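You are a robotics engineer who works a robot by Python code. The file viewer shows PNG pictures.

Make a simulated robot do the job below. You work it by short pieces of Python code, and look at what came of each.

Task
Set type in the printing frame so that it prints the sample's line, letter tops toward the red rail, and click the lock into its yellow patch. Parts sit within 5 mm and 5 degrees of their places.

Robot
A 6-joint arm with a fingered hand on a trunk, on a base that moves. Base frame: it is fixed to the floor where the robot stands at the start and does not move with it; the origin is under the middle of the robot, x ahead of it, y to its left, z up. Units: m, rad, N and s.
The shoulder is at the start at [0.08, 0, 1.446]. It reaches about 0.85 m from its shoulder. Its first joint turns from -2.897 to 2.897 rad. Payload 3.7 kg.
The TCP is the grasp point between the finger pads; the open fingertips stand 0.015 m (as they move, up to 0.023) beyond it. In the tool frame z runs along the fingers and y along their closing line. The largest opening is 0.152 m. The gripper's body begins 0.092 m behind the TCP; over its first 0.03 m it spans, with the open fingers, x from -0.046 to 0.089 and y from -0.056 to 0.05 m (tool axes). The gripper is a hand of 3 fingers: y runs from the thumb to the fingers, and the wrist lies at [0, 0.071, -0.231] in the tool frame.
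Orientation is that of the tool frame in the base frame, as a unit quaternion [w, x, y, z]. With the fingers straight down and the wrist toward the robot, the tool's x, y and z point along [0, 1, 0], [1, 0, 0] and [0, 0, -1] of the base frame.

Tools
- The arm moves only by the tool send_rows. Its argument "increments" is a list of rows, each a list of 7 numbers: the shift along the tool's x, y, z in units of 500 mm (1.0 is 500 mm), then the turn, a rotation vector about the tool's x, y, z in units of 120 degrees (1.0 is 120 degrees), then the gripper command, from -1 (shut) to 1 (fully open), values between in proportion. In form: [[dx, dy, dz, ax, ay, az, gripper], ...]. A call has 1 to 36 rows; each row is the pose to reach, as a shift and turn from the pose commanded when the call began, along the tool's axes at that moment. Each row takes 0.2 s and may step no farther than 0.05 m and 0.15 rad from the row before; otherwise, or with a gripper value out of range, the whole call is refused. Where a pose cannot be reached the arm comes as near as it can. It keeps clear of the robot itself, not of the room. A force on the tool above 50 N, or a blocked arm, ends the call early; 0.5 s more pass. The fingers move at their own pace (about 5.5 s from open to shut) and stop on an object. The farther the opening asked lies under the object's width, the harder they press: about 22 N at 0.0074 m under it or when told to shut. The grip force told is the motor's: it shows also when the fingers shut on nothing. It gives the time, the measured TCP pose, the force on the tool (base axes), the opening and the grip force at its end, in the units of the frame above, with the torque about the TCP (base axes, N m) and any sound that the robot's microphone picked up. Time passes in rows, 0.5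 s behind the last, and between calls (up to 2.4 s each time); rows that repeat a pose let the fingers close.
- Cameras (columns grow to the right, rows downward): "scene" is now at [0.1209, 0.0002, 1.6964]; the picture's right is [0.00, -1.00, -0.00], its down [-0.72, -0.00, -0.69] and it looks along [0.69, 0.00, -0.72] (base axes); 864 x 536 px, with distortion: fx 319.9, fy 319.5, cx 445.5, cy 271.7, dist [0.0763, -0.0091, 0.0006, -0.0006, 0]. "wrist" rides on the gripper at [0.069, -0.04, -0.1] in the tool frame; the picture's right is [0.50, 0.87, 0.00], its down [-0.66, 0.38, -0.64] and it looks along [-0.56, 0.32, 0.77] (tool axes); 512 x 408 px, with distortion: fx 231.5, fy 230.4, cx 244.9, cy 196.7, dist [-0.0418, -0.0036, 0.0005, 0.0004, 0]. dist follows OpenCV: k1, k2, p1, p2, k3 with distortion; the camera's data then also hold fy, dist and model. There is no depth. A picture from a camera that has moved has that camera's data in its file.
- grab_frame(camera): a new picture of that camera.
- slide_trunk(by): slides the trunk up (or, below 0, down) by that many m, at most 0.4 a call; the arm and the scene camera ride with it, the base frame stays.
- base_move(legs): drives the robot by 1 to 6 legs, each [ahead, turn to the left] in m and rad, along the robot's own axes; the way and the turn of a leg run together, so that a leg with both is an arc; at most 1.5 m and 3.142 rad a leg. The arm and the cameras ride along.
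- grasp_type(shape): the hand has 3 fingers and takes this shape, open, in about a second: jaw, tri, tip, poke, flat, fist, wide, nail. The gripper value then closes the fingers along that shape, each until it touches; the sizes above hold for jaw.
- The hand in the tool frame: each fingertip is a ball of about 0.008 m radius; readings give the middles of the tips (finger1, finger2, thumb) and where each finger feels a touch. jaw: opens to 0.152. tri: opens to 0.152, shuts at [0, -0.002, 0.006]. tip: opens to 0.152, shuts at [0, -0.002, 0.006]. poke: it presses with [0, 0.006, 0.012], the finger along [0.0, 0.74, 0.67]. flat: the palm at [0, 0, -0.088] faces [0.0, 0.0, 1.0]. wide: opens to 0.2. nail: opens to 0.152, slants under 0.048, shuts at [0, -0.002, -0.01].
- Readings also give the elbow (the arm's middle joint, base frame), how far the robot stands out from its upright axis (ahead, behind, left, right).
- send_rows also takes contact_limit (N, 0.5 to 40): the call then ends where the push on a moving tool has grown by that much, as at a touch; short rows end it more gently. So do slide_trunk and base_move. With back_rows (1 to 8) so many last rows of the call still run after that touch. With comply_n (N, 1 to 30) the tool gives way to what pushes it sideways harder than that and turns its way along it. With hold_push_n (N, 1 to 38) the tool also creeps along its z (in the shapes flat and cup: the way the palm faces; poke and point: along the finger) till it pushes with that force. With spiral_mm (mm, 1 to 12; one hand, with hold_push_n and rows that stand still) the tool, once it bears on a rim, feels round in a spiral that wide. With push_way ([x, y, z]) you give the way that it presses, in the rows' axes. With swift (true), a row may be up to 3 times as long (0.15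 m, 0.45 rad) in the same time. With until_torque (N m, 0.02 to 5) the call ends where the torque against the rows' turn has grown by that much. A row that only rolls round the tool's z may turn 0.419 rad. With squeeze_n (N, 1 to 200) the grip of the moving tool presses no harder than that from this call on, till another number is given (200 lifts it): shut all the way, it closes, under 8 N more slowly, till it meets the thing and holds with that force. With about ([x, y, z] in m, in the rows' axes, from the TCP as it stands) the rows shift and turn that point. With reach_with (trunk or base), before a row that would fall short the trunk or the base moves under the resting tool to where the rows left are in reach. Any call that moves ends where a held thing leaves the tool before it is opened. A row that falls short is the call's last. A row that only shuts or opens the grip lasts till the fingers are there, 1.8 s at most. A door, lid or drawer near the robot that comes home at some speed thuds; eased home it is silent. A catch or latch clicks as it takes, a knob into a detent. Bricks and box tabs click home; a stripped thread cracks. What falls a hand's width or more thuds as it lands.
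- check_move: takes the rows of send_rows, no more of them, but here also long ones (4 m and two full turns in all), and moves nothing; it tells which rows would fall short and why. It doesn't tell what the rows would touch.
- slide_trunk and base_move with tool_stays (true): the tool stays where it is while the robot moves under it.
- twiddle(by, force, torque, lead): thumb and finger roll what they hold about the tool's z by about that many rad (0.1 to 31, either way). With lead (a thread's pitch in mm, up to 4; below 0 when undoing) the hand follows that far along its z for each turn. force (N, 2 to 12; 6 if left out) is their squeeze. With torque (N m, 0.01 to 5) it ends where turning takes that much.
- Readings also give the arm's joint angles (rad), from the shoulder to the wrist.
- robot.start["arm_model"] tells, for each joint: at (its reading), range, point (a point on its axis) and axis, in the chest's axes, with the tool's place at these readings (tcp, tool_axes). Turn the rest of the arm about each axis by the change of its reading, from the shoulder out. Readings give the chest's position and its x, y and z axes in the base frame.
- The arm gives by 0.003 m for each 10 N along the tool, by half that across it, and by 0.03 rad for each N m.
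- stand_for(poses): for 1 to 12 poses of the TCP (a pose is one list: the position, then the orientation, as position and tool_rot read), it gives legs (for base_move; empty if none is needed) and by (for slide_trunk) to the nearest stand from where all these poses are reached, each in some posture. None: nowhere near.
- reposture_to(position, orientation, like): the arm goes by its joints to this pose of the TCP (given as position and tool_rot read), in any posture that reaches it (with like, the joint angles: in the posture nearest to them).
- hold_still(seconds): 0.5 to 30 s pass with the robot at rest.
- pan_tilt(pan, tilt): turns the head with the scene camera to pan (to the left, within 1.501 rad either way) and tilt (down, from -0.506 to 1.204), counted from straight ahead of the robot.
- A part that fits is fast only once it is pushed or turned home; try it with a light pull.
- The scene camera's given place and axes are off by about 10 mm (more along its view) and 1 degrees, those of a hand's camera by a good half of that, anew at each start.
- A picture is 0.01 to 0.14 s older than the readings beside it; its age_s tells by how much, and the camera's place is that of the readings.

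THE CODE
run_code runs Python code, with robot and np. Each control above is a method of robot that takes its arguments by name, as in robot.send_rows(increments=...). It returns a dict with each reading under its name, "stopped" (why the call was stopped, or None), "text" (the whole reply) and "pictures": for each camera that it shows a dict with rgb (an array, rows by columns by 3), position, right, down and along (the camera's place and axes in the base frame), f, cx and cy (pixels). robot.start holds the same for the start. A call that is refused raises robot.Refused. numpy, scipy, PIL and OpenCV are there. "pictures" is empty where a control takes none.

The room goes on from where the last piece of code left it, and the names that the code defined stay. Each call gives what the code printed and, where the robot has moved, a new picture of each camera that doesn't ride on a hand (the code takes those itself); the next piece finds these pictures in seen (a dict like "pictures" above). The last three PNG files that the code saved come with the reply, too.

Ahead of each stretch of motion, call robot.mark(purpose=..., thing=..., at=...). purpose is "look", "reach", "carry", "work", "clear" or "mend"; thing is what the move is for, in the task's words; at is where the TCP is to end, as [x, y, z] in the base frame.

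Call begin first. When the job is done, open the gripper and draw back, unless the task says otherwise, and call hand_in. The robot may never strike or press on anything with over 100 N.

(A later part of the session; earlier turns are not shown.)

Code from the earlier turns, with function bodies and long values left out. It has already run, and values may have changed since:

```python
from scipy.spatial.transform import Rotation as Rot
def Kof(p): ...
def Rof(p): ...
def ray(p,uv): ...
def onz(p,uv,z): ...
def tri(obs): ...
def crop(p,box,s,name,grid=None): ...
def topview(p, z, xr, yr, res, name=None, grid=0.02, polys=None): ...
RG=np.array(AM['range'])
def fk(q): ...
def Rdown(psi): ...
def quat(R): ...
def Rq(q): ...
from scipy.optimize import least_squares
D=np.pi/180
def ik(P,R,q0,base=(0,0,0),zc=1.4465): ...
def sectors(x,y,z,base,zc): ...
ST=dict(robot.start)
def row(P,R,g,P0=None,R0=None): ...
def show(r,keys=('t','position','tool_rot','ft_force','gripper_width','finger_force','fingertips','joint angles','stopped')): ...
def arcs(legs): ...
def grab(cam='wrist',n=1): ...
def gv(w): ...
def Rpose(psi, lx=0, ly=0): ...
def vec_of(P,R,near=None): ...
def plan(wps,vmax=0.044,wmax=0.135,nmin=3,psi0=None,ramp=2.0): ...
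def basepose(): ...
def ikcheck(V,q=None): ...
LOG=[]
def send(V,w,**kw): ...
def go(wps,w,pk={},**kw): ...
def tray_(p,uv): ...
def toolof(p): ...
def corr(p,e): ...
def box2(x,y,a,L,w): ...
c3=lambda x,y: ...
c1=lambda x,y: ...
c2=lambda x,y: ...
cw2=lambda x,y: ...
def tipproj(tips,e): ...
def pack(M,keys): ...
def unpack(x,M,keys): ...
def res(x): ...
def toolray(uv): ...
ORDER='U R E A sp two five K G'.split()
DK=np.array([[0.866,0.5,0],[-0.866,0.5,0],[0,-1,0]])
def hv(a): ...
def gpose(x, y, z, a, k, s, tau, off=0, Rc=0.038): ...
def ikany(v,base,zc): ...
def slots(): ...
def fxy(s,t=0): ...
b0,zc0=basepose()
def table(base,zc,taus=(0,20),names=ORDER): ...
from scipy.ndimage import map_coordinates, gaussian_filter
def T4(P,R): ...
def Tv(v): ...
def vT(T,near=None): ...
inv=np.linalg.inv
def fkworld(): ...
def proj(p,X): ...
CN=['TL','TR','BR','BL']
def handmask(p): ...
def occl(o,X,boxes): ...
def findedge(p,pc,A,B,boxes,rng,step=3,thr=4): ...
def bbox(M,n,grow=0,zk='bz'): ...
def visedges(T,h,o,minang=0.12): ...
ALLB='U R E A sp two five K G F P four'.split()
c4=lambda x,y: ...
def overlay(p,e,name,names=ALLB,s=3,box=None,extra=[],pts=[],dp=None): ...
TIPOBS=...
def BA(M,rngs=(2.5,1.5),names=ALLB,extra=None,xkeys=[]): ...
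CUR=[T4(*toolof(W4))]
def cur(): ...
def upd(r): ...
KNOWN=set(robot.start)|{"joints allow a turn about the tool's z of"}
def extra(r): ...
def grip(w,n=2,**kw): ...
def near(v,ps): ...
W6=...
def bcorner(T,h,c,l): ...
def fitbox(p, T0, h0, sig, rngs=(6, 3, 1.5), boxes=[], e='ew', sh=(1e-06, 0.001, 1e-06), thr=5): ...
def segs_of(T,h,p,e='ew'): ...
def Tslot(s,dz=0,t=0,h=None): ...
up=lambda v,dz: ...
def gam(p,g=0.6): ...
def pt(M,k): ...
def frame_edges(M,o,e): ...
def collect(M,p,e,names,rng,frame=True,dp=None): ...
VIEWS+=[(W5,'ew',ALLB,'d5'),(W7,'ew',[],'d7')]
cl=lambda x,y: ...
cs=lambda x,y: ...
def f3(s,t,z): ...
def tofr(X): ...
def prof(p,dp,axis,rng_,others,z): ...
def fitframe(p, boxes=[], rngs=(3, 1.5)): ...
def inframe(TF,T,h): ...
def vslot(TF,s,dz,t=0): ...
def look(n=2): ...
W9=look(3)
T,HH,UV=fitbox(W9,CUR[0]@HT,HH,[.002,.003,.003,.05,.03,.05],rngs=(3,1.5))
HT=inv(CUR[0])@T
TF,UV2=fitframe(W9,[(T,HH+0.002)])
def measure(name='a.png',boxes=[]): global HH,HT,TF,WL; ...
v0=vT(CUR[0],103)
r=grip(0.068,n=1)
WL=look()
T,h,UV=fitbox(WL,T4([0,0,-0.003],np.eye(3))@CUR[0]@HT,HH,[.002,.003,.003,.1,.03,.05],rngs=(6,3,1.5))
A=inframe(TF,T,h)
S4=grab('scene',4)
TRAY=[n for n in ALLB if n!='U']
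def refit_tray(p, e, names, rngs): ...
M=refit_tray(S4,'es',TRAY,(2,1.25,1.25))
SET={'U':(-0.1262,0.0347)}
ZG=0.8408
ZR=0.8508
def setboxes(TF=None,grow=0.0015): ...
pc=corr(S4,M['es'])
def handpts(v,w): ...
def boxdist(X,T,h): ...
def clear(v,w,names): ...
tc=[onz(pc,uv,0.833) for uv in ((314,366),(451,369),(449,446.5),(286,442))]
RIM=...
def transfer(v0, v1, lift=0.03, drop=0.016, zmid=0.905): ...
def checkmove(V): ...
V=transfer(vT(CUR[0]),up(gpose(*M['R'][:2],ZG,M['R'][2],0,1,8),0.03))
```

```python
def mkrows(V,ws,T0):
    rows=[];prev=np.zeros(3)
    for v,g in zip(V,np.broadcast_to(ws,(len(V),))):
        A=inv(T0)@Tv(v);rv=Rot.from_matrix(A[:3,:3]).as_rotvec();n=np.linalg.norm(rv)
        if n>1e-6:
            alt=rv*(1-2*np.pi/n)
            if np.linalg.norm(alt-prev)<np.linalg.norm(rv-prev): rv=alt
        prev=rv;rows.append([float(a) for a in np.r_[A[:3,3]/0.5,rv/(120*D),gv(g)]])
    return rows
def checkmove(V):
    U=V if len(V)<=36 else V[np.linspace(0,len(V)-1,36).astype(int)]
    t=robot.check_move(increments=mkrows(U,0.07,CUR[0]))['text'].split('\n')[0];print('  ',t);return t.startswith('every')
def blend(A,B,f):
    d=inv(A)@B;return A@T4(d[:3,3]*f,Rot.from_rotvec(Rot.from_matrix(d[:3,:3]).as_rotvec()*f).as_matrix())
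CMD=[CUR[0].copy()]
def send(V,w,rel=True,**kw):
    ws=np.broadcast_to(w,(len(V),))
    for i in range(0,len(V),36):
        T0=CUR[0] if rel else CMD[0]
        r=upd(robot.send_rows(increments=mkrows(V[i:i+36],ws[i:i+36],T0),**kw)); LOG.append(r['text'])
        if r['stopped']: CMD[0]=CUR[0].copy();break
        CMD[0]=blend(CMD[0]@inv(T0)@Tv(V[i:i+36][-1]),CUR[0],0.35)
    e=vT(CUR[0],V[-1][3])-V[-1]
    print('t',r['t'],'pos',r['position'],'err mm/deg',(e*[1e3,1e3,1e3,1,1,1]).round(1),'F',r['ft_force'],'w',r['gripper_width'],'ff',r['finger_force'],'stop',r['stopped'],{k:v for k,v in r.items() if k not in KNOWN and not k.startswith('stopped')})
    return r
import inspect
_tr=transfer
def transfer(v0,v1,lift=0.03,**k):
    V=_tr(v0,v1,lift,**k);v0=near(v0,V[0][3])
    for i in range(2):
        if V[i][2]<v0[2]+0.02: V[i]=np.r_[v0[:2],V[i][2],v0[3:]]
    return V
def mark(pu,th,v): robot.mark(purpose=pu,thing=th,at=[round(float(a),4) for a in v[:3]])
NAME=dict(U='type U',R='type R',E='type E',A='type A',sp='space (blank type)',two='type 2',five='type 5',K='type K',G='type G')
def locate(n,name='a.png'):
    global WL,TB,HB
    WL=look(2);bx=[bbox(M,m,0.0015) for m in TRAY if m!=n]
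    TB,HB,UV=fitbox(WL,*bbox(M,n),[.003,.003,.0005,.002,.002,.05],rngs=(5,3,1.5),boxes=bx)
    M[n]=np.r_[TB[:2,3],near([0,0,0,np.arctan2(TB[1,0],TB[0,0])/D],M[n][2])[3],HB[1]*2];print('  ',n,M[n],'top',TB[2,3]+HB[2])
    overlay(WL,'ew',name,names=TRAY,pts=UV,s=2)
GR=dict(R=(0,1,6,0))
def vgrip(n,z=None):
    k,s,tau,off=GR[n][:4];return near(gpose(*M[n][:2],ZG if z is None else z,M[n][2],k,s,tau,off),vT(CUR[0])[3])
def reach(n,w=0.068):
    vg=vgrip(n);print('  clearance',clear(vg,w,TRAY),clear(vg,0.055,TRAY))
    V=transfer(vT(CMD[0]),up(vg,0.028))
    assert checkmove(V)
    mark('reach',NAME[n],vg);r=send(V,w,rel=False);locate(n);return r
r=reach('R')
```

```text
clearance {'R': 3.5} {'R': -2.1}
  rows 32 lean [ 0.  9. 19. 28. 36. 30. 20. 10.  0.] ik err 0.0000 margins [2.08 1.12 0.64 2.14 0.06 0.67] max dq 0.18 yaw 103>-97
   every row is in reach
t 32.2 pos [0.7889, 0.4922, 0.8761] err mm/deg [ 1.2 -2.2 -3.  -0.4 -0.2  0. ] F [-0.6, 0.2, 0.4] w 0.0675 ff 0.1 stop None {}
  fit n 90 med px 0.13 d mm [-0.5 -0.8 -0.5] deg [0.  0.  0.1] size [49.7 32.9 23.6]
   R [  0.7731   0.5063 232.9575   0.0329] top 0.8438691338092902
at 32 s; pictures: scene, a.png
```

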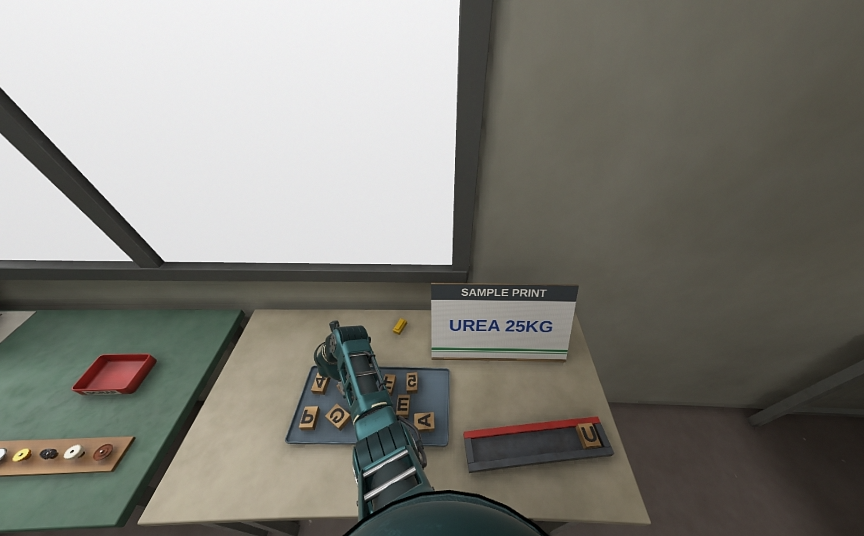

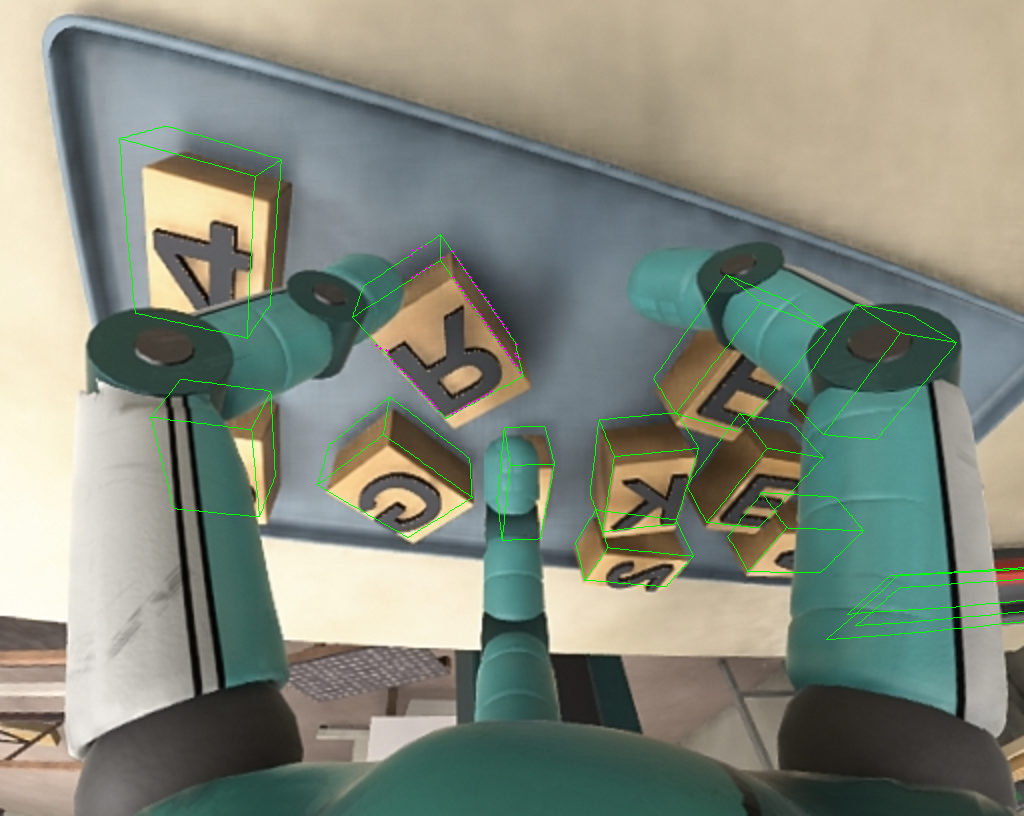

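```python
W10=WL;W10['rgb']=look(3)['rgb'];W10.pop('mask')
print(vT(CUR[0]),vT(T4(*fkworld())),ST['position'])
ch=lambda x,y:(x/2-.5,y/2-.5)
ob={('four','BR',1):ch(143,167),('four','BL',1):ch(274,201),('R','TL',1):ch(531,388),('R','TR',1):ch(453,428),('R','BL',1):ch(454,277),('G','BL',1):ch(415,544),('G','TL',1):ch(326,486),('G','BR',1):ch(474,505),('K','TL',1):ch(611,465),('F','TR',1):ch(734,440)}
s=least_squares(lambda x:np.r_[(proj(corr(W10,M['ew']+x),[pt(M,k) for k in ob])-np.array(list(ob.values()))).ravel(),x/np.array([.005]*3+[.01]*3)],np.zeros(6));print(s.x,s.fun.round(1),Rof(W10)@s.x[:3])
M['d10']=s.x;M['ts']=np.array([-0.0006,-0.006,-0.287])
def pre(N):
    O=dict(N);R2=Rot.from_euler('z',N['ts'][2]*D).as_matrix()[:2,:2];c0=np.array([0.74,0.42])
    for n in ALLB[1:]: O[n]=np.r_[c0+R2@(N[n][:2]-c0)+N['ts'][:2],N[n][2]+N['ts'][2],N[n][3]]
    return O
PRE={'d3','d4','d5','ds0','ds1'}
S5=grab('scene',3);S5['boxes']=setboxes();W6['boxes']=[bbox(M,'U',0.004)];W9['boxes']=[(T4(*toolof(W9))@HT,HH+0.003)];W10['boxes']=setboxes()
VIEWS+=[(W10,'ew',ALLB[1:],'d10'),(S4,'es',ALLB[1:],'ds4'),(W6,'ew',ALLB[1:],'d6'),(W9,'ew',[],'d9')]
def BA(M,rngs=(2.5,1.5),tipsig=1.5,psig=0.0008):
    M=dict(M)
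    for *_,dp in VIEWS: M.setdefault(dp,np.zeros(6))
    ks=['ew','es','fr','fd','fz','bz','L','ts']+ALLB+[v[3] for v in VIEWS]
    for rng in rngs:
        ED=[collect(pre(M) if dp in PRE else M,p,e,nm,rng if e=='ew' else 1.25,dp not in('d10','ds4'),dp) for p,e,nm,dp in VIEWS]
        cache={}
        def f(x):
            N=unpack(x,M,ks);r=[];ch={};NP=pre(N);g=x[:len(x)-6*len(VIEWS)].tobytes()
            def P(k,pr):
                if (k,pr) not in ch: ch[k,pr]=pt(NP if pr else N,k)
                return ch[k,pr]
            for (p,e,nm,dp),ed in zip(VIEWS,ED):
                if ed:
                    key=(g,dp,N[dp].tobytes());pr=dp in PRE
                    if key not in cache:
                        X=np.concatenate([P(a,pr)+np.outer(fr,P(b,pr)-P(a,pr)) for a,b,fr,uv,n in ed])
                        cache[key]=((proj(corr(p,N[e]+N[dp]),X)-np.concatenate([z[3] for z in ed]))*np.concatenate([z[4] for z in ed])).sum(1)/0.5
                    r.append(cache[key])
                r.append(N[dp]/np.array([psig]*3+[.002]*3)/(3 if dp in('d0','ds0') else 1))
            for t,uv in TIPOBS: r.append((tipproj(t,N['ew'])-uv).ravel()/tipsig)
            r.append(N['ew']/[.005,.005,.007,.01,.01,.01]);r.append(N['es']/[.01,.01,.015,.017,.017,.017])
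            r.append([(N['fd'][1]-N['fd'][3]-N['fd'][0]+N['fd'][2])/0.0001])
            return np.concatenate(r)
        s=least_squares(f,pack(M,ks),loss='soft_l1',f_scale=2,x_scale='jac',max_nfev=12);M=unpack(s.x,M,ks)
    sd=unpack(np.sqrt(np.diag(np.linalg.pinv(s.jac.T@s.jac))),M,ks)
    for k in ks: print(k,M[k],sd[k] if k[0]!='d' else '')
    print('rms',np.sqrt(np.mean(s.fun**2)),len(s.fun),'tips',[(tipproj(t,M['ew'])-uv).round(1) for t,uv in TIPOBS]);return M,ED
M['R'][3]=0.0347
M2,ED=BA(M,(3,1.5))
```

```text
[  0.7892   0.4922   0.8748 -97.5568  -3.7795  -4.7415] [  0.7893   0.4919   0.876  -97.5992  -3.7085  -4.8633] [0.7889, 0.4922, 0.8761]
[ 0.0044 -0.0079  0.0009 -0.0154 -0.0556 -0.0271] [ -1.1  -3.9  -1.5  -2.6   2.8   2.2   2.5   1.7  -0.4   0.7   2.8   0.1   3.4   2.4   5.2   1.6   9.    4.2 -20.4  -3.6   0.9  -1.6   0.2  -1.5  -5.6  -2.7] [ 0.0072 -0.0023 -0.005 ]
ew [-0.0025  0.0028  0.0046  0.0016 -0.0212  0.0005] [0.0004 0.0004 0.001  0.0012 0.0017 0.0018]
es [-0.     -0.0078 -0.0105 -0.0099 -0.0126 -0.0182] [0.0036 0.0034 0.0025 0.0038 0.0036 0.0025]
fr [ 0.7033  0.0018 13.9775] [0.0007 0.0007 0.1117]
fd [0.0836 0.3495 0.0497 0.3156] [0.0002 0.0012 0.0002 0.0011]
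fz [0.8188 0.8302 0.8392] [0.0011 0.0011 0.0011]
bz [0.8201 0.8441] [0.001 0.001]
L [0.05] [0.0001]
ts [ 0.0007 -0.0071 -0.434 ] [0.001  0.0012 0.1157]
U [  0.7943   0.2748 -16.315    0.0351] [0.0008 0.0007 0.1579 0.0001]
R [  0.7705   0.5085 232.8542   0.0331] [0.0011 0.001  0.2409 0.0002]
E [  0.7445   0.3469 186.546    0.031 ] [0.0009 0.001  0.2565 0.0001]
A [  0.7112   0.2843 101.2388   0.039 ] [0.0009 0.001  0.1697 0.0002]
sp [ 0.7054  0.4506 18.5067  0.0181] [0.001  0.001  0.7377 0.0005]
two [ 0.6753  0.3713 94.5137  0.0285] [0.001  0.001  0.6383 0.0004]
five [ 0.8092  0.3365 11.4599  0.0288] [0.0009 0.001  0.195  0.0001]
K [ 0.7279  0.4009 24.7543  0.0356] [0.001  0.001  0.2077 0.0002]
G [ 0.6984  0.5083 60.3403  0.0392] [0.0012 0.0011 0.3694 0.0003]
F [  0.7966   0.4008 180.4713   0.0314] [0.001  0.001  0.64   0.0004]
P [  0.6882   0.5785 187.4091   0.0344] [0.0013 0.0012 0.7744 0.0005]
four [  0.7792   0.5864 180.9596   0.0326] [0.0012 0.0012 0.2834 0.0002]
d0 [-0.0018  0.0013 -0.0029  0.0004  0.0066  0.0059] 
d2 [ 0.     -0.0006 -0.0009  0.0021 -0.0002  0.0014] 
d3 [-0.0003 -0.0001 -0.001   0.0016  0.0006  0.0017] 
d4 [ 0.0013  0.0014 -0.0009  0.0007  0.0025 -0.0007] 
ds0 [ 0.0001 -0.0004 -0.0004 -0.0017  0.0015 -0.0013] 
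ds1 [ 0.0001  0.      0.0002  0.0002  0.0003 -0.0003] 
ds3 [-0.     -0.     -0.0001  0.0005  0.0001  0.0005] 
d5 [ 0.0004 -0.0002  0.0002  0.0014  0.0029  0.0012] 
d7 [-0.0004 -0.0003  0.0003 -0.0005 -0.0005 -0.0015] 
d10 [ 0.0017 -0.0048  0.002  -0.0044 -0.0597 -0.0167] 
ds4 [-0.0001 -0.     -0.0001 -0.0007 -0.0007 -0.0002] 
d6 [ 0.0017 -0.0005 -0.0004  0.0008  0.0037  0.0003] 
d9 [-0.0005  0.0007  0.0005 -0.0013 -0.0023  0.0005] 
rms 0.8911561450838537 3095 tips [array([[-2.3,  2.4],
       [-1.6,  0.9],
       [ 1.6, -0.1]]), array([[-2. ,  0.8],
       [-0.8, -0.8],
       [ 0. , -1.2]]), array([[-0.9,  1.9]])]
at 32 s; pictures: none, as the robot has not moved
```

```python
ob.pop(('F','TR',1))
s=least_squares(lambda x:np.r_[(proj(corr(W10,M['ew']+x),[pt(M,k) for k in ob])-np.array(list(ob.values()))).ravel(),x/np.array([.005]*3+[.005]*3)],np.zeros(6));print(s.x,s.fun.round(1),Rof(W10)@s.x[:3])
M['d10']=s.x
import types
def BA(M,rngs=(2.5,1.5),tipsig=1.5,psig=0.0008):
    M=dict(M)
    for *_,dp in VIEWS: M.setdefault(dp,np.zeros(6))
    ks=['ew','es','fr','fd','fz','bz','L','ts']+ALLB+[v[3] for v in VIEWS]
    for rng in rngs:
        ED=[collect(pre(M) if dp in PRE else M,p,e,nm,rng if e=='ew' and dp=='d10' else 1.25,dp not in('d10','ds4'),dp) for p,e,nm,dp in VIEWS]
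        cache={}
        def f(x):
            N=unpack(x,M,ks);r=[];ch={};NP=pre(N);g=x[:len(x)-6*len(VIEWS)].tobytes()
            def P(k,pr):
                if (k,pr) not in ch: ch[k,pr]=pt(NP if pr else N,k)
                return ch[k,pr]
            for (p,e,nm,dp),ed in zip(VIEWS,ED):
                if ed:
                    key=(g,dp,N[dp].tobytes());pr=dp in PRE
                    if key not in cache:
                        X=np.concatenate([P(a,pr)+np.outer(fr,P(b,pr)-P(a,pr)) for a,b,fr,uv,n in ed])
                        z=((proj(corr(p,N[e]+N[dp]),X)-np.concatenate([z[3] for z in ed]))*np.concatenate([z[4] for z in ed])).sum(1)/0.5
                        cache[key]=z*np.sqrt(2/(np.sqrt(1+z*z)+1))
                    r.append(cache[key])
                r.append(N[dp]/np.array([psig]*3+[.002]*3)/(3 if dp in('d0','ds0') else 1))
            for t,uv in TIPOBS: r.append((tipproj(t,N['ew'])-uv).ravel()/tipsig)
            r.append(N['ew']/[.005,.005,.007,.01,.01,.01]);r.append(N['es']/[.01,.01,.015,.017,.017,.017])
            r.append([(N['fd'][1]-N['fd'][3]-N['fd'][0]+N['fd'][2])/0.0001,(N['fd'][0]-N['fd'][2]-0.032)/0.00005])
            return np.concatenate(r)
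        s=least_squares(f,pack(M,ks),x_scale='jac',max_nfev=15);M=unpack(s.x,M,ks)
    sd=unpack(np.sqrt(np.diag(np.linalg.pinv(s.jac.T@s.jac))),M,ks)
    for k in ks: print(k,M[k],sd[k] if k[0]!='d' else '')
    print('rms',np.sqrt(np.mean(s.fun**2)),len(s.fun),'tips',[(tipproj(t,M['ew'])-uv).round(1).tolist() for t,uv in TIPOBS]);return M,ED
M2,ED=BA(M,(3,1.5))
Mk=M;M=M2;overlay(W10,'ew','a.png',names=TRAY,dp='d10',pts=np.concatenate([z[3] for z in ED[9]]));M=Mk
```

```text
[-0.002  -0.0043 -0.0064 -0.0012  0.0017 -0.0031] [ 0.8 -1.  -0.   0.  -0.8 -0.5 -1.6  0.6 -1.2  0.5 -0.6 -1.   0.8  2.6  1.3 -0.8  1.7 -0.2 -0.4 -0.9 -1.3 -0.2  0.3 -0.6] [0.0059 0.0048 0.0024]
ew [-0.0034  0.0032  0.0039  0.0049 -0.0188  0.0037] [0.0004 0.0004 0.0008 0.0011 0.0015 0.0016]
es [-0.0021 -0.0048 -0.0048 -0.0098 -0.0088 -0.0207] [0.0032 0.0034 0.0021 0.0038 0.0033 0.0022]
fr [ 0.7028  0.0018 14.0099] [0.0006 0.0006 0.0976]
fd [0.0828 0.3462 0.0507 0.3142] [0.0002 0.0011 0.0002 0.0011]
fz [0.8205 0.831  0.8411] [0.001  0.0009 0.0009]
bz [0.8222 0.8458] [0.0008 0.0008]
L [0.0494] [0.0001]
ts [ 0.0003 -0.0062 -0.3745] [0.0009 0.0008 0.0918]
U [  0.793    0.2722 -16.3989   0.0348] [0.0006 0.0006 0.1476 0.0001]
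R [  0.7706   0.5023 233.4193   0.033 ] [0.0006 0.0006 0.1786 0.0001]
E [  0.7443   0.3427 186.1051   0.0305] [0.0006 0.0006 0.2176 0.0001]
A [  0.7111   0.2811 101.0058   0.0387] [0.0006 0.0006 0.1448 0.0002]
sp [ 0.7059  0.4459 18.8644  0.0175] [0.0007 0.0006 0.719  0.0004]
two [ 0.675   0.3677 95.1075  0.0284] [0.0006 0.0006 0.4983 0.0003]
five [ 0.8081  0.3322 11.2722  0.0286] [0.0006 0.0006 0.1753 0.0001]
K [ 0.7281  0.3964 24.3561  0.0352] [0.0006 0.0006 0.1739 0.0001]
G [ 0.6982  0.501  61.8053  0.0378] [0.0007 0.0007 0.2346 0.0002]
F [  0.7953   0.3956 179.8397   0.0301] [0.0006 0.0006 0.5283 0.0003]
P [  0.6883   0.5718 188.3231   0.0338] [0.0008 0.0008 0.9257 0.0006]
four [  0.7774   0.58   183.0927   0.0316] [0.0007 0.0008 0.2444 0.0001]
d0 [ 0.0013  0.001  -0.0012  0.0006  0.0028  0.0032] 
d2 [ 0.0001 -0.0003  0.0005  0.0011  0.0004  0.001 ] 
d3 [-0.0001  0.0001 -0.0001  0.0015 -0.0009  0.0003] 
d4 [ 0.0003  0.0003 -0.0006 -0.0008 -0.0008 -0.0007] 
ds0 [-0.0003 -0.0007  0.0007  0.0001  0.0001  0.0004] 
ds1 [ 0.0001  0.      0.0001  0.0001  0.0004 -0.0003] 
ds3 [-0.0001  0.0001 -0.      0.0002 -0.0005  0.0005] 
d5 [-0.0007 -0.0009  0.0001  0.0002  0.001   0.0016] 
d7 [-0.      0.0004  0.0006 -0.0001  0.     -0.0014] 
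d10 [ 0.     -0.0004 -0.0014  0.0003 -0.002  -0.0025] 
ds4 [ 0.0001 -0.     -0.0002 -0.0004 -0.     -0.0006] 
d6 [-0.0002 -0.0011 -0.0003 -0.0001  0.0011  0.0007] 
d9 [ 0.0001 -0.0002 -0.0001  0.0002  0.      0.0001] 
rms 0.4402499983609939 3253 tips [[[-1.8, 2.4], [-0.7, 0.8], [3.0, 0.2]], [[-1.6, 0.8], [0.0, -0.9], [1.5, -0.9]], [[-0.1, 1.8]]]
at 32 s; pictures: a.png
```

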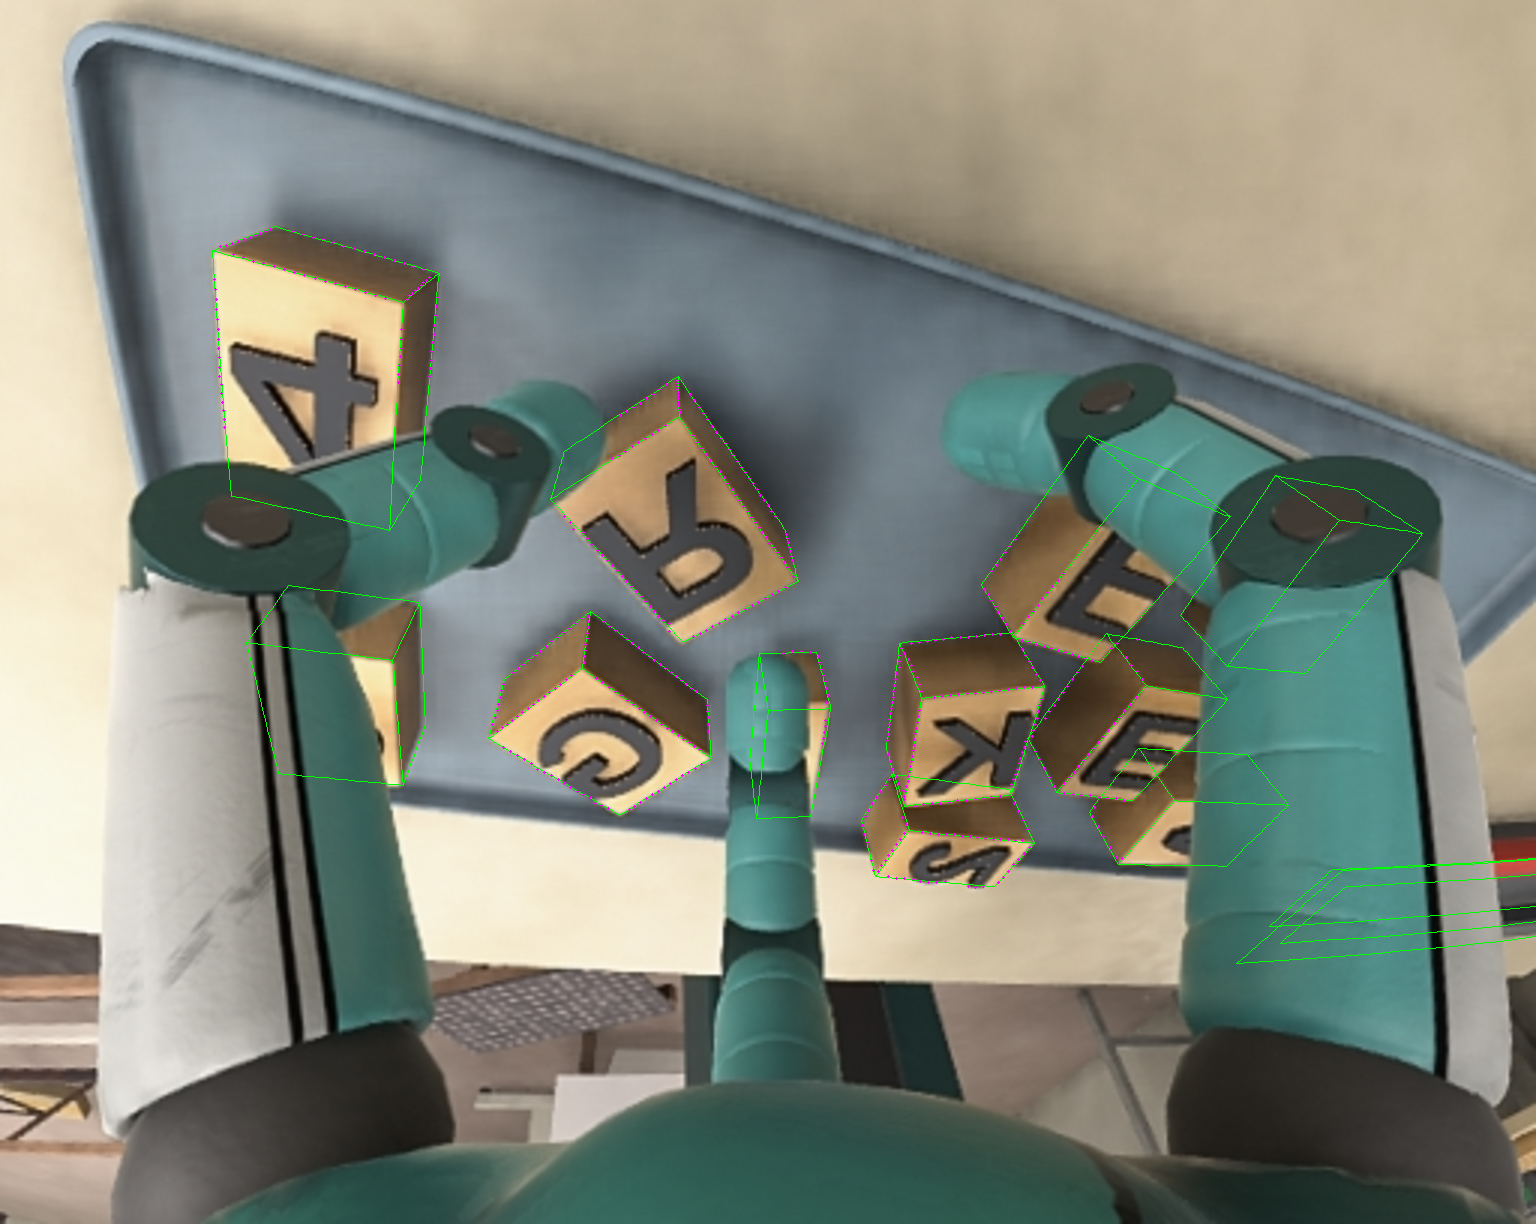

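```python
M=M2;M['pa'][0]=-0.1448;ZG=0.8411
pc=corr(S4,M['es']);tc=[onz(pc,uv,0.834) for uv in ((311.5,365.4),(448.6,368),(447.3,445.3),(283.8,442.3))];print(tc)
RIM=[(T4((tc[i]+tc[(i+1)%4])/2-[0,0,0.006],Rot.from_euler('z',np.arctan2(*(tc[(i+1)%4]-tc[i])[1::-1])).as_matrix()),np.array([np.linalg.norm(tc[(i+1)%4]-tc[i])/2,0.0015,0.0065])) for i in range(4)]
def coarse(p,segs,boxes,axes,R=0.005,st=0.0005):
    pc=corr(p,M['ew'])
    if 'mask' not in p: p['mask']=handmask(p);p['sm']=gaussian_filter(p['rgb'].astype(float),(0.6,0.6,0))
    sm=gaussian_filter(np.sqrt(p['rgb'].astype(float)),(0.8,0.8,0));gy,gx=np.gradient(sm,axis=(0,1))
    X=[];Dn=[]
    for A,B in segs:
        f=np.linspace(0.05,0.95,max(4,min(60,int(np.linalg.norm(B-A)/0.002))));X.append(A+np.outer(f,B-A));Dn.append(np.tile((B-A)*1e-3,(len(f),1)))
    X=np.concatenate(X);uv=proj(pc,X);t=proj(pc,X+np.concatenate(Dn))-uv;t/=np.linalg.norm(t,axis=1)[:,None]+1e-12
    ok=(uv[:,0]>12)&(uv[:,0]<500)&(uv[:,1]>12)&(uv[:,1]<396);ok[ok]&=p['mask'][uv[ok,1].astype(int),uv[ok,0].astype(int)]==0;ok&=~occl(pc['position'],X,boxes)
    X=X[ok];t=t[ok];best=(-1,None)
    for a in np.arange(-R,R+1e-9,st):
        for b in np.arange(-R,R+1e-9,st):
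            d=a*axes[:,0]+b*axes[:,1];u=np.round(proj(pc,X+d)).astype(int);u[:,0]=u[:,0].clip(0,511);u[:,1]=u[:,1].clip(0,407)
            g=np.linalg.norm(-gx[u[:,1],u[:,0]]*t[:,1:]+gy[u[:,1],u[:,0]]*t[:,:1],axis=1);sc=np.sqrt(np.minimum(g,1.5)).mean()*(1-0.05*(a*a+b*b)/R/R)
            if sc>best[0]: best=(sc,d)
    return best[1]
def locate(n,name='a.png'):
    global WL,TB,HB
    WL=look(2);bx=[bbox(M,m,0.0015) for m in TRAY if m!=n];T,h=bbox(M,n)
    d=coarse(WL,segs_of(T,h,WL),bx,T[:3,:2]);T[:3,3]+=d
    TB,HB,UV=fitbox(WL,T,h,[.003,.003,.0008,.002,.002,.05],rngs=(3,1.5),boxes=bx,sh=(1e-6,0.0004,1e-6))
    M[n]=np.r_[TB[:2,3],near([0,0,0,np.arctan2(TB[1,0],TB[0,0])/D],M[n][2])[3],HB[1]*2];print('  ',n,'coarse',d*1e3,M[n],'top %.4f'%(TB[2,3]+HB[2]))
    overlay(WL,'ew',name,names=TRAY,pts=UV,s=2)
def pick(n,w=0.068):
    global HT,HH,WL
    vg=vgrip(n,ZG+0.6*(TB[2,3]+HB[2]-M['bz'][1]));v0=vT(CUR[0],vg[3]);dz=v0[2]-vg[2];mark('reach',NAME[n],vg)
    r=send(np.array([up(vg,dz*f) for f in (0.75,0.4,0.12,0)]),w)
    assert not r['stopped'] and abs(r['ft_force'][2])<3 and not any(r.get('touch') or [])
    r=grip(0.050,n=1,squeeze_n=10)
    WL=look(2);bx=[bbox(M,m,0.0015) for m in TRAY if m!=n];T=TB.copy();T[:3,3]+=coarse(WL,segs_of(T,HB,WL),bx,T[:3,:2])
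    T,HH,UV=fitbox(WL,T,HB,[.003,.003,.001,.02,.02,.05],rngs=(3,1.5),boxes=bx,sh=(1e-6,0.0003,1e-6));HT=inv(CUR[0])@T
    overlay(WL,'ew','a.png',names=[],extra=segs_of(T,HH,WL),pts=UV,s=2)
    assert r['finger_force']>5 and sum(a is not None for a in r['touch'])>=2
    TRAY.remove(n)
def target_s(n):
    rem=ORDER[ORDER.index(n):];edge=max(s+w/2 for s,w in SET.values())
    gap=(M['fd'][3]/2-0.002-edge-sum(M[m][3] for m in rem))/len(rem);print('  gap %.1f'%(gap*1e3));return edge+gap+M[n][3]/2
def TFm(): return T4(np.r_[M['fr'][:2],M['fz'][1]],Rot.from_euler('z',M['fr'][2]*D).as_matrix())
def measure(name='b.png'):
    global HH,HT,TF,WL,M
    WL=look(2);sb=setboxes();T=CUR[0]@HT;T[:3,3]+=coarse(WL,segs_of(T,HH,WL),sb,T[:3,:2],R=0.002)
    T,HH,UV=fitbox(WL,T,HH,[.002,.002,.001,.05,.01,.05],rngs=(3,1.5),boxes=sb,sh=(1e-6,0.0002,1e-6));HT=inv(CUR[0])@T
    bx=[(T,HH+0.002)];Mk=M;M=dict(M);o=corr(WL,M['ew'])['position']
    sg=[(pt(M,a),pt(M,b)) for a,b in frame_edges(M,o,'ew') if a[0]!='pa']+[(bcorner(*b,CN[i],1)+[0,0,.0001],bcorner(*b,CN[i-1],1)+[0,0,.0001]) for b in setboxes(None,0) for i in range(4)]
    d=coarse(WL,sg,bx+setboxes(None,-0.0003),TFm()[:3,:2],R=0.004);M['fr']=M['fr']+[d[0],d[1],0]
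    try: TF,UV2=fitframe(WL,bx+setboxes(),rngs=(2.5,1.5))
    finally: M=Mk
    print('  frame coarse',(d*1e3).round(1));A=inframe(TF,T,HH);pts=[UV,UV2]
    sb=setboxes(TF);Tn,hn=setboxes(TF,0)[-1]
    try:
        Tn,hn,UV3=fitbox(WL,Tn,hn,[.0005,.002,.0002,.001,.001,.01],rngs=(3,1.5),boxes=bx+sb[:-1]+rails(TF),sh=(1e-6,1e-5,1e-6));inframe(TF,Tn,hn);pts.append(UV3)
    except Exception as e: print('  neighbour not seen')
    overlay(gam(WL,0.7),'ew',name,names=[],pts=np.concatenate(pts),s=3,box=(60,0,480,340));return A
def rails(TF): return [(TF@T4([sg*0.0334,0,0.004],np.eye(3)),np.array([0.0083,0.173,0.0065])) for sg in (1,-1)]
def carry(n):
    s=target_s(n);V=transfer(vT(CMD[0]),vslot(TFm(),s,0.029),lift=0.036,zmid=0.915)
    assert checkmove(V)
    mark('carry',NAME[n],vslot(TFm(),s,0.002));r=send(V,0.05,rel=False);assert not r['stopped'];return measure()
locate('R');pick('R');A=carry('R')
```

```text
[array([0.8253, 0.6267, 0.834 ]), array([0.8643, 0.2352, 0.834 ]), array([0.6672, 0.2149, 0.834 ]), array([0.6296, 0.608 , 0.834 ])]
  fit n 119 med px 0.12 d mm [ 0.3 -0.3 -0.9] deg [ 0. -0. -0.] size [49.4 33.  23.5]
   R coarse [-0.596 -0.803  0.   ] [  0.7697   0.5015 233.3959   0.033 ] top 0.8448
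t 33.3 pos [0.7839, 0.4901, 0.8508] err mm/deg [ 0.2 -1.4  1.4  0.1 -0.2  0.2] F [-0.5, 0.5, 0.0] w 0.0675 ff 0.0 stop None {}
t 34.6 F [-0.3, -0.5, 0.2] w 0.0521 ff 8.3 stop None
  tips [[0.0163, 0.0095, 0.0029], [-0.0295, 0.0186, 0.0054], [0.0004, -0.0353, 0.0055]] {'mean force': [0.22, -0.19, 0.15], 'touch': [None, [-0.0276, 0.0131, 0.0058], [-0.0028, -0.0315, 0.0055]]}
  fit n 118 med px 0.11 d mm [-0.6  0.1  1.1] deg [ 0.9 -0.6 -0.2] size [49.4 33.4 23.5]
  gap 1.8
  rows 27 lean [ 0.  9. 18. 27. 36. 42. 40. 26.  0.] ik err 0.0000 margins [2.23 1.04 0.52 2.17 0.07 0.94] max dq 0.18 yaw -96>44
   every row is in reach
t 36.0 pos [0.7732, 0.3969, 0.9122] err mm/deg [  55.   465.9   23.4 -117.5   -1.2  -16.2] F [0.2, 0.1, -1.0] w 0.0494 ff 0.2 stop stopped in row 5: the held thing left the tool; the commanded pose is now the measured one {}
Traceback (most recent call last):
  File "code33", line 63, in <module>
    locate('R');pick('R');A=carry('R')
                            ~~~~~^^^^^
  File "code33", line 62, in carry
    mark('carry',NAME[n],vslot(TFm(),s,0.002));r=send(V,0.05,rel=False);assert not r['stopped'];return measure()
                                                                               ^^^^^^^^^^^^^^^^
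AssertionError
at 36 s; pictures: scene, a.png
```

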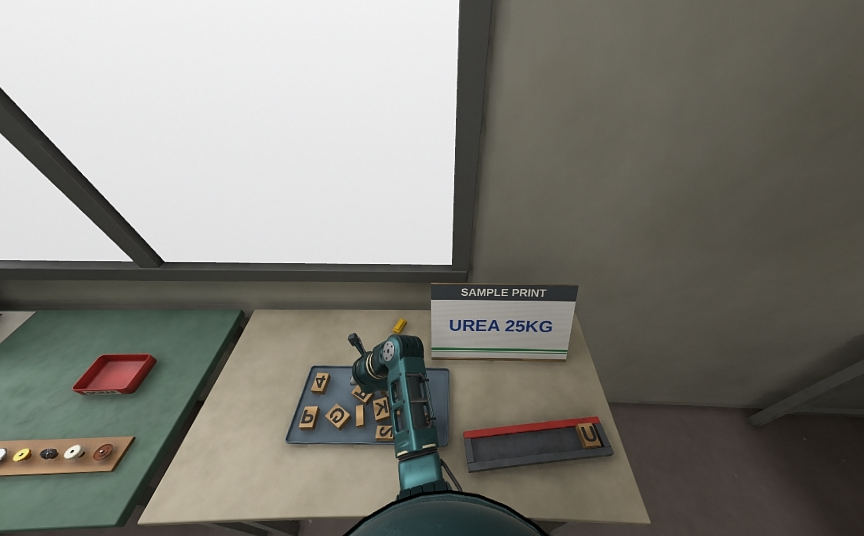

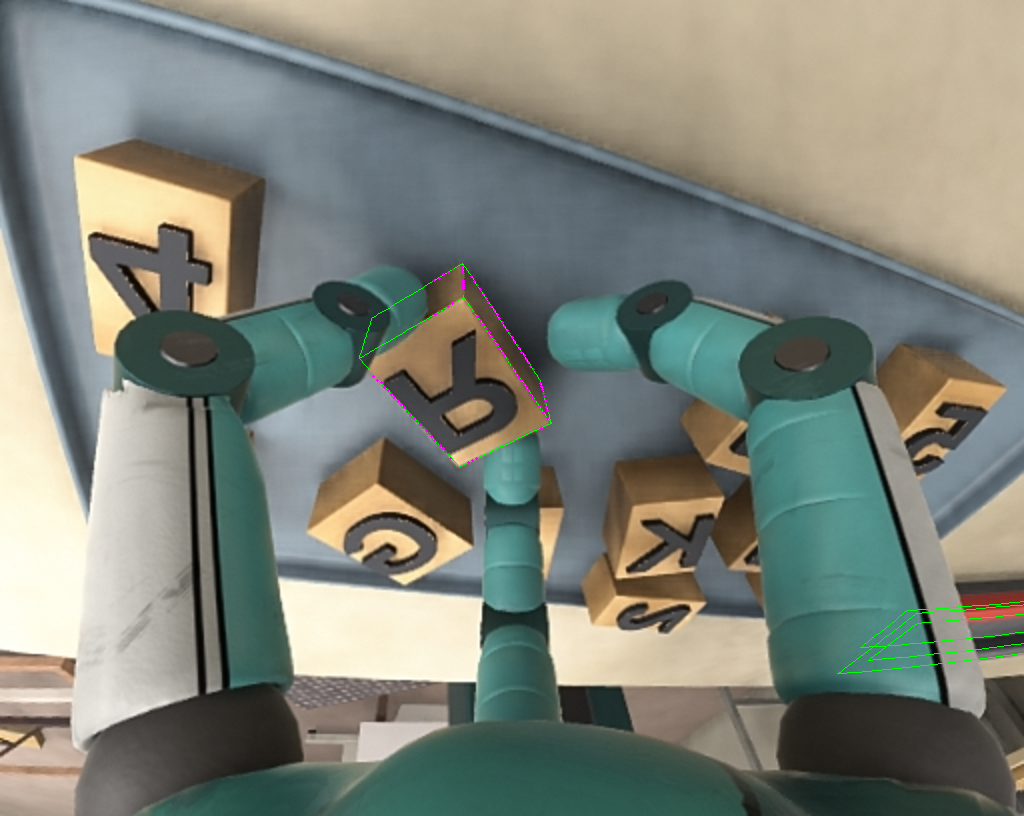

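```python
print(LOG[-1])
WL=look(3);overlay(WL,'ew','a.png',names=TRAY,s=3);W11=WL
S6=grab('scene',4);crop(S6,(275,325,465,455),7,'b.png',10)
```

```text
t: 36.0
position: [0.7732, 0.3969, 0.9122]
tool_rot: [-0.014, 0.981, 0.144, 0.13]
ft_force: [0.2, 0.1, -1.0]
torque: [0.04, -0.03, 0.03]
gripper_width: 0.0494
finger_force: 0.2
shape: jaw
fingertips: [[0.0289, 0.0172, 0.0062], [-0.0285, 0.016, 0.0069], [0.0002, -0.0331, 0.006]]
joint angles: [-0.246, 0.206, 0.0, 1.56, 0.675, -1.489, 1.569]
elbow: [0.4873, 0.2244, 1.1194]
joints allow a turn about the tool's z of: [1.222, -1.047]
trunk travel left (down, up): [-0.806, 0.034]
robot x, y, heading: [0.3098, 0.182, 0.096]
stands out: [0.541, 0.268, 0.304, 0.304]
chest position: [0.3104, 0.181, 1.4456]
chest axes: [[0.995, 0.0994, 0.0002], [-0.0994, 0.995, 0.0004], [-0.0002, -0.0004, 1.0]]
head pan, tilt: [0.005, 0.806]
stopped in row 5: the held thing left the tool; the commanded pose is now the measured one
at 36 s; pictures: a.png, b.png
```

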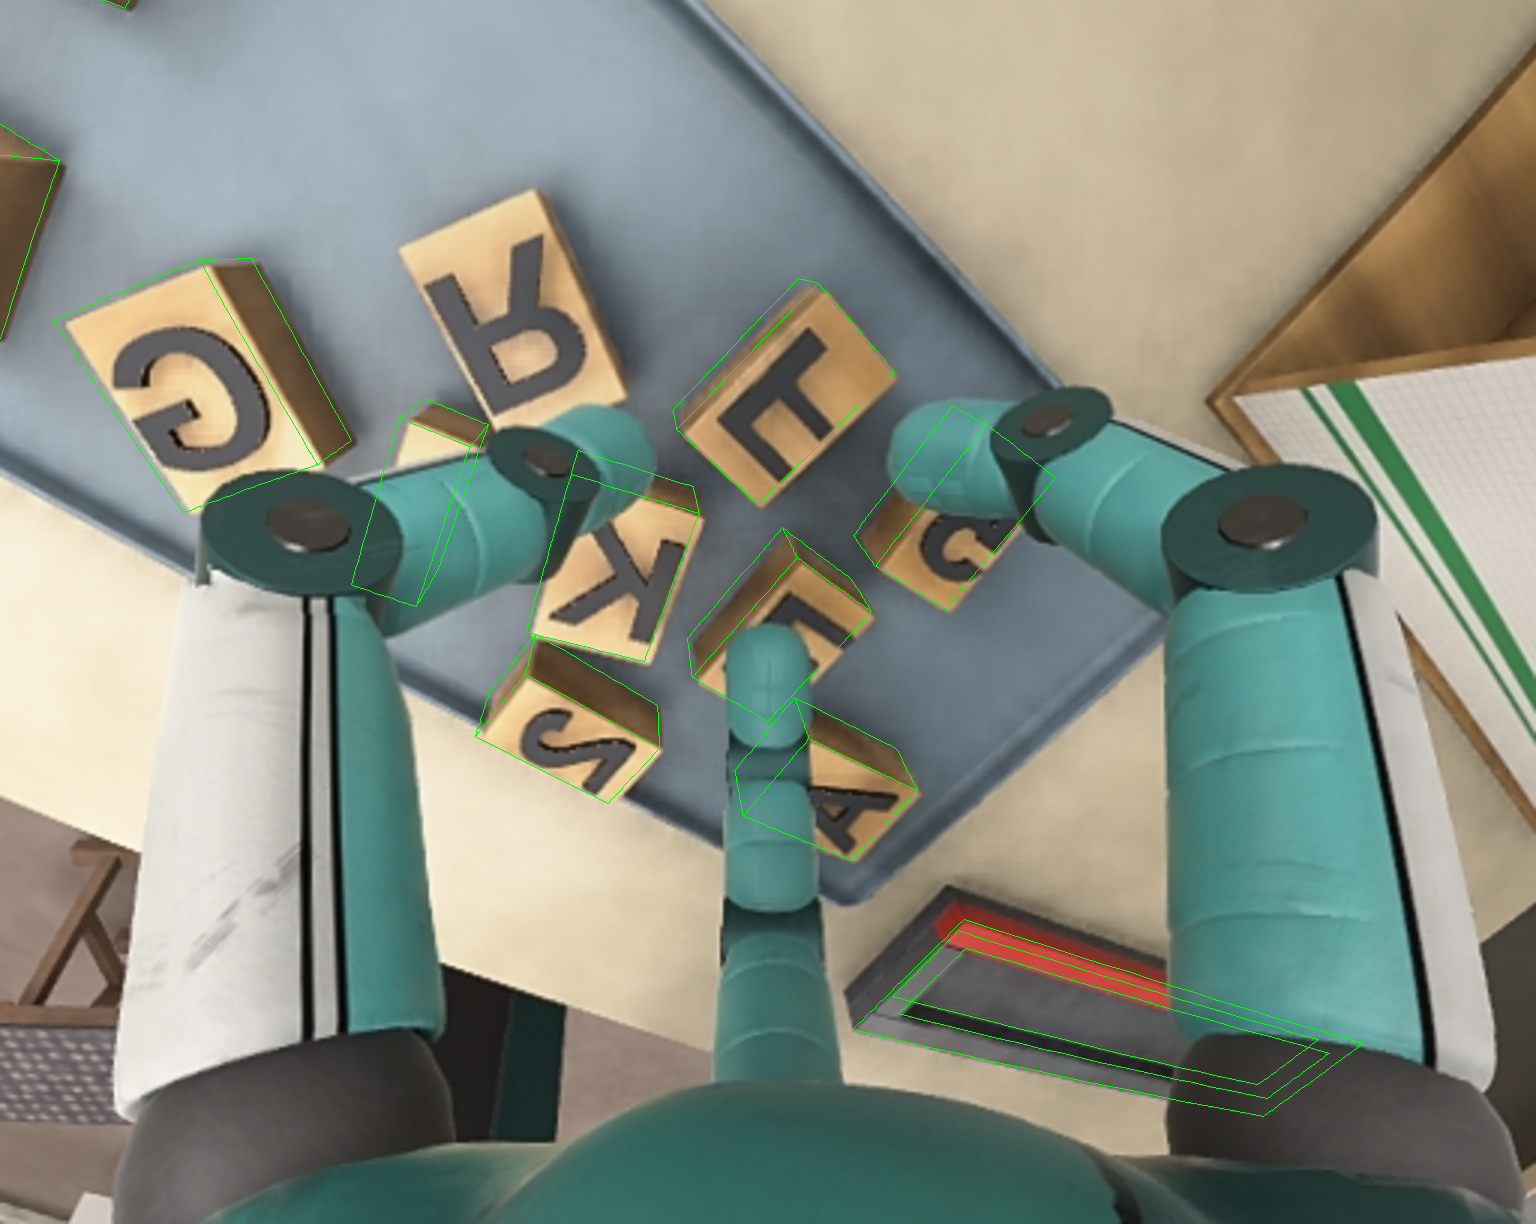

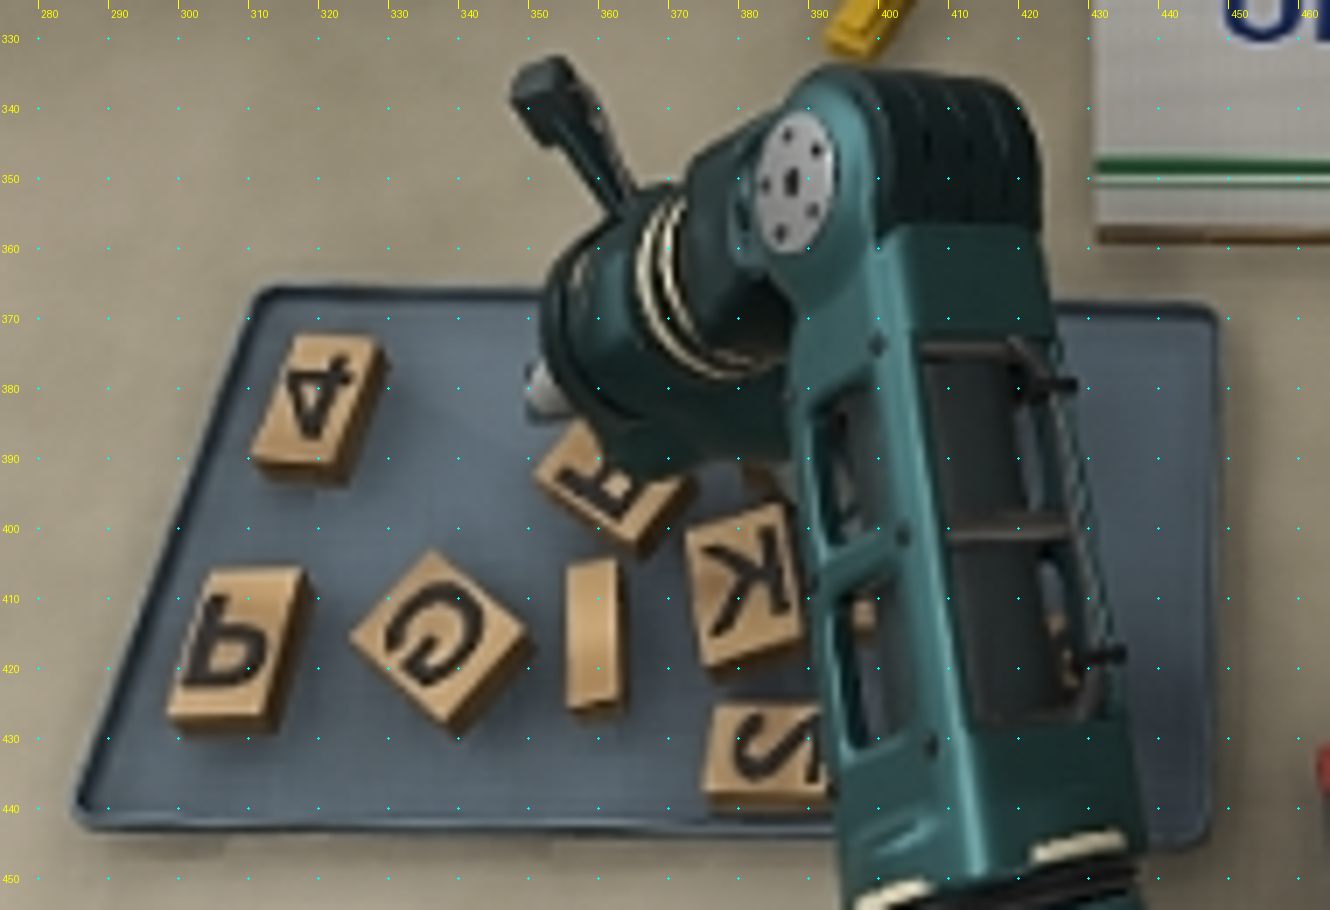

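```python
pc=corr(W11,M['ew']);cs_=[onz(pc,c4(*u),0.8458) for u in ((398,250),(535,188),(627,398))]
c=(cs_[0]+cs_[2])/2;d=cs_[2]-cs_[1];M['R']=np.r_[c[:2],np.arctan2(d[1],d[0])/D%360,0.0332];TRAY.append('R')
locate('R')
ZG=0.8392
for off in (-4,0,3,6):
    GR['R']=(0,1,0,off*1e-3);vg=vgrip('R');print(off,vg,clear(vg,0.068,TRAY),clear(vg,0.066,TRAY),ikany(vg,b0,zc0))
```

```text
fit n 30 med px 0.08 d mm [-0.1  0.2 -0. ] deg [ 0.  -0.   0.2] size [49.4 33.2 23.5]
   R coarse [-0.4544  0.2086 -0.    ] [  0.7627   0.4548 245.5334   0.0332] top 0.8458
-4 [  0.7837   0.4452   0.8462 -84.4666  -0.      -0.    ] {'K': -7.4, 'F': 7.5, 'R': 3.6} {'K': -6.8, 'F': 7.6, 'R': 2.8} (array([-0.3342,  0.4878,  0.    ,  0.8932,  0.7057, -1.2099,  1.7075]), np.float64(4.8386565556270575e-09))
0 [  0.78     0.4469   0.8462 -84.4666  -0.      -0.    ] {'K': -9.1, 'R': 3.6} {'K': -8.2, 'R': 2.8} (array([-0.3411,  0.4762,  0.    ,  0.9136,  0.7029, -1.2122,  1.7191]), np.float64(2.1838683601071687e-09))
3 [  0.7773   0.4481   0.8462 -84.4666  -0.      -0.    ] {'K': -8.1, 'R': 3.6} {'K': -7.9, 'R': 2.8} (array([-0.3463,  0.4677,  0.    ,  0.9283,  0.7008, -1.2136,  1.7277]), np.float64(1.2022234417451065e-09))
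6 [  0.7746   0.4494   0.8462 -84.4666  -0.      -0.    ] {'K': -6.2, 'R': 3.6} {'K': -6.0, 'R': 2.8} (array([-0.3516,  0.4594,  0.    ,  0.9427,  0.6988, -1.2149,  1.7361]), np.float64(6.618071453180824e-10))
at 36 s; pictures: a.png
```

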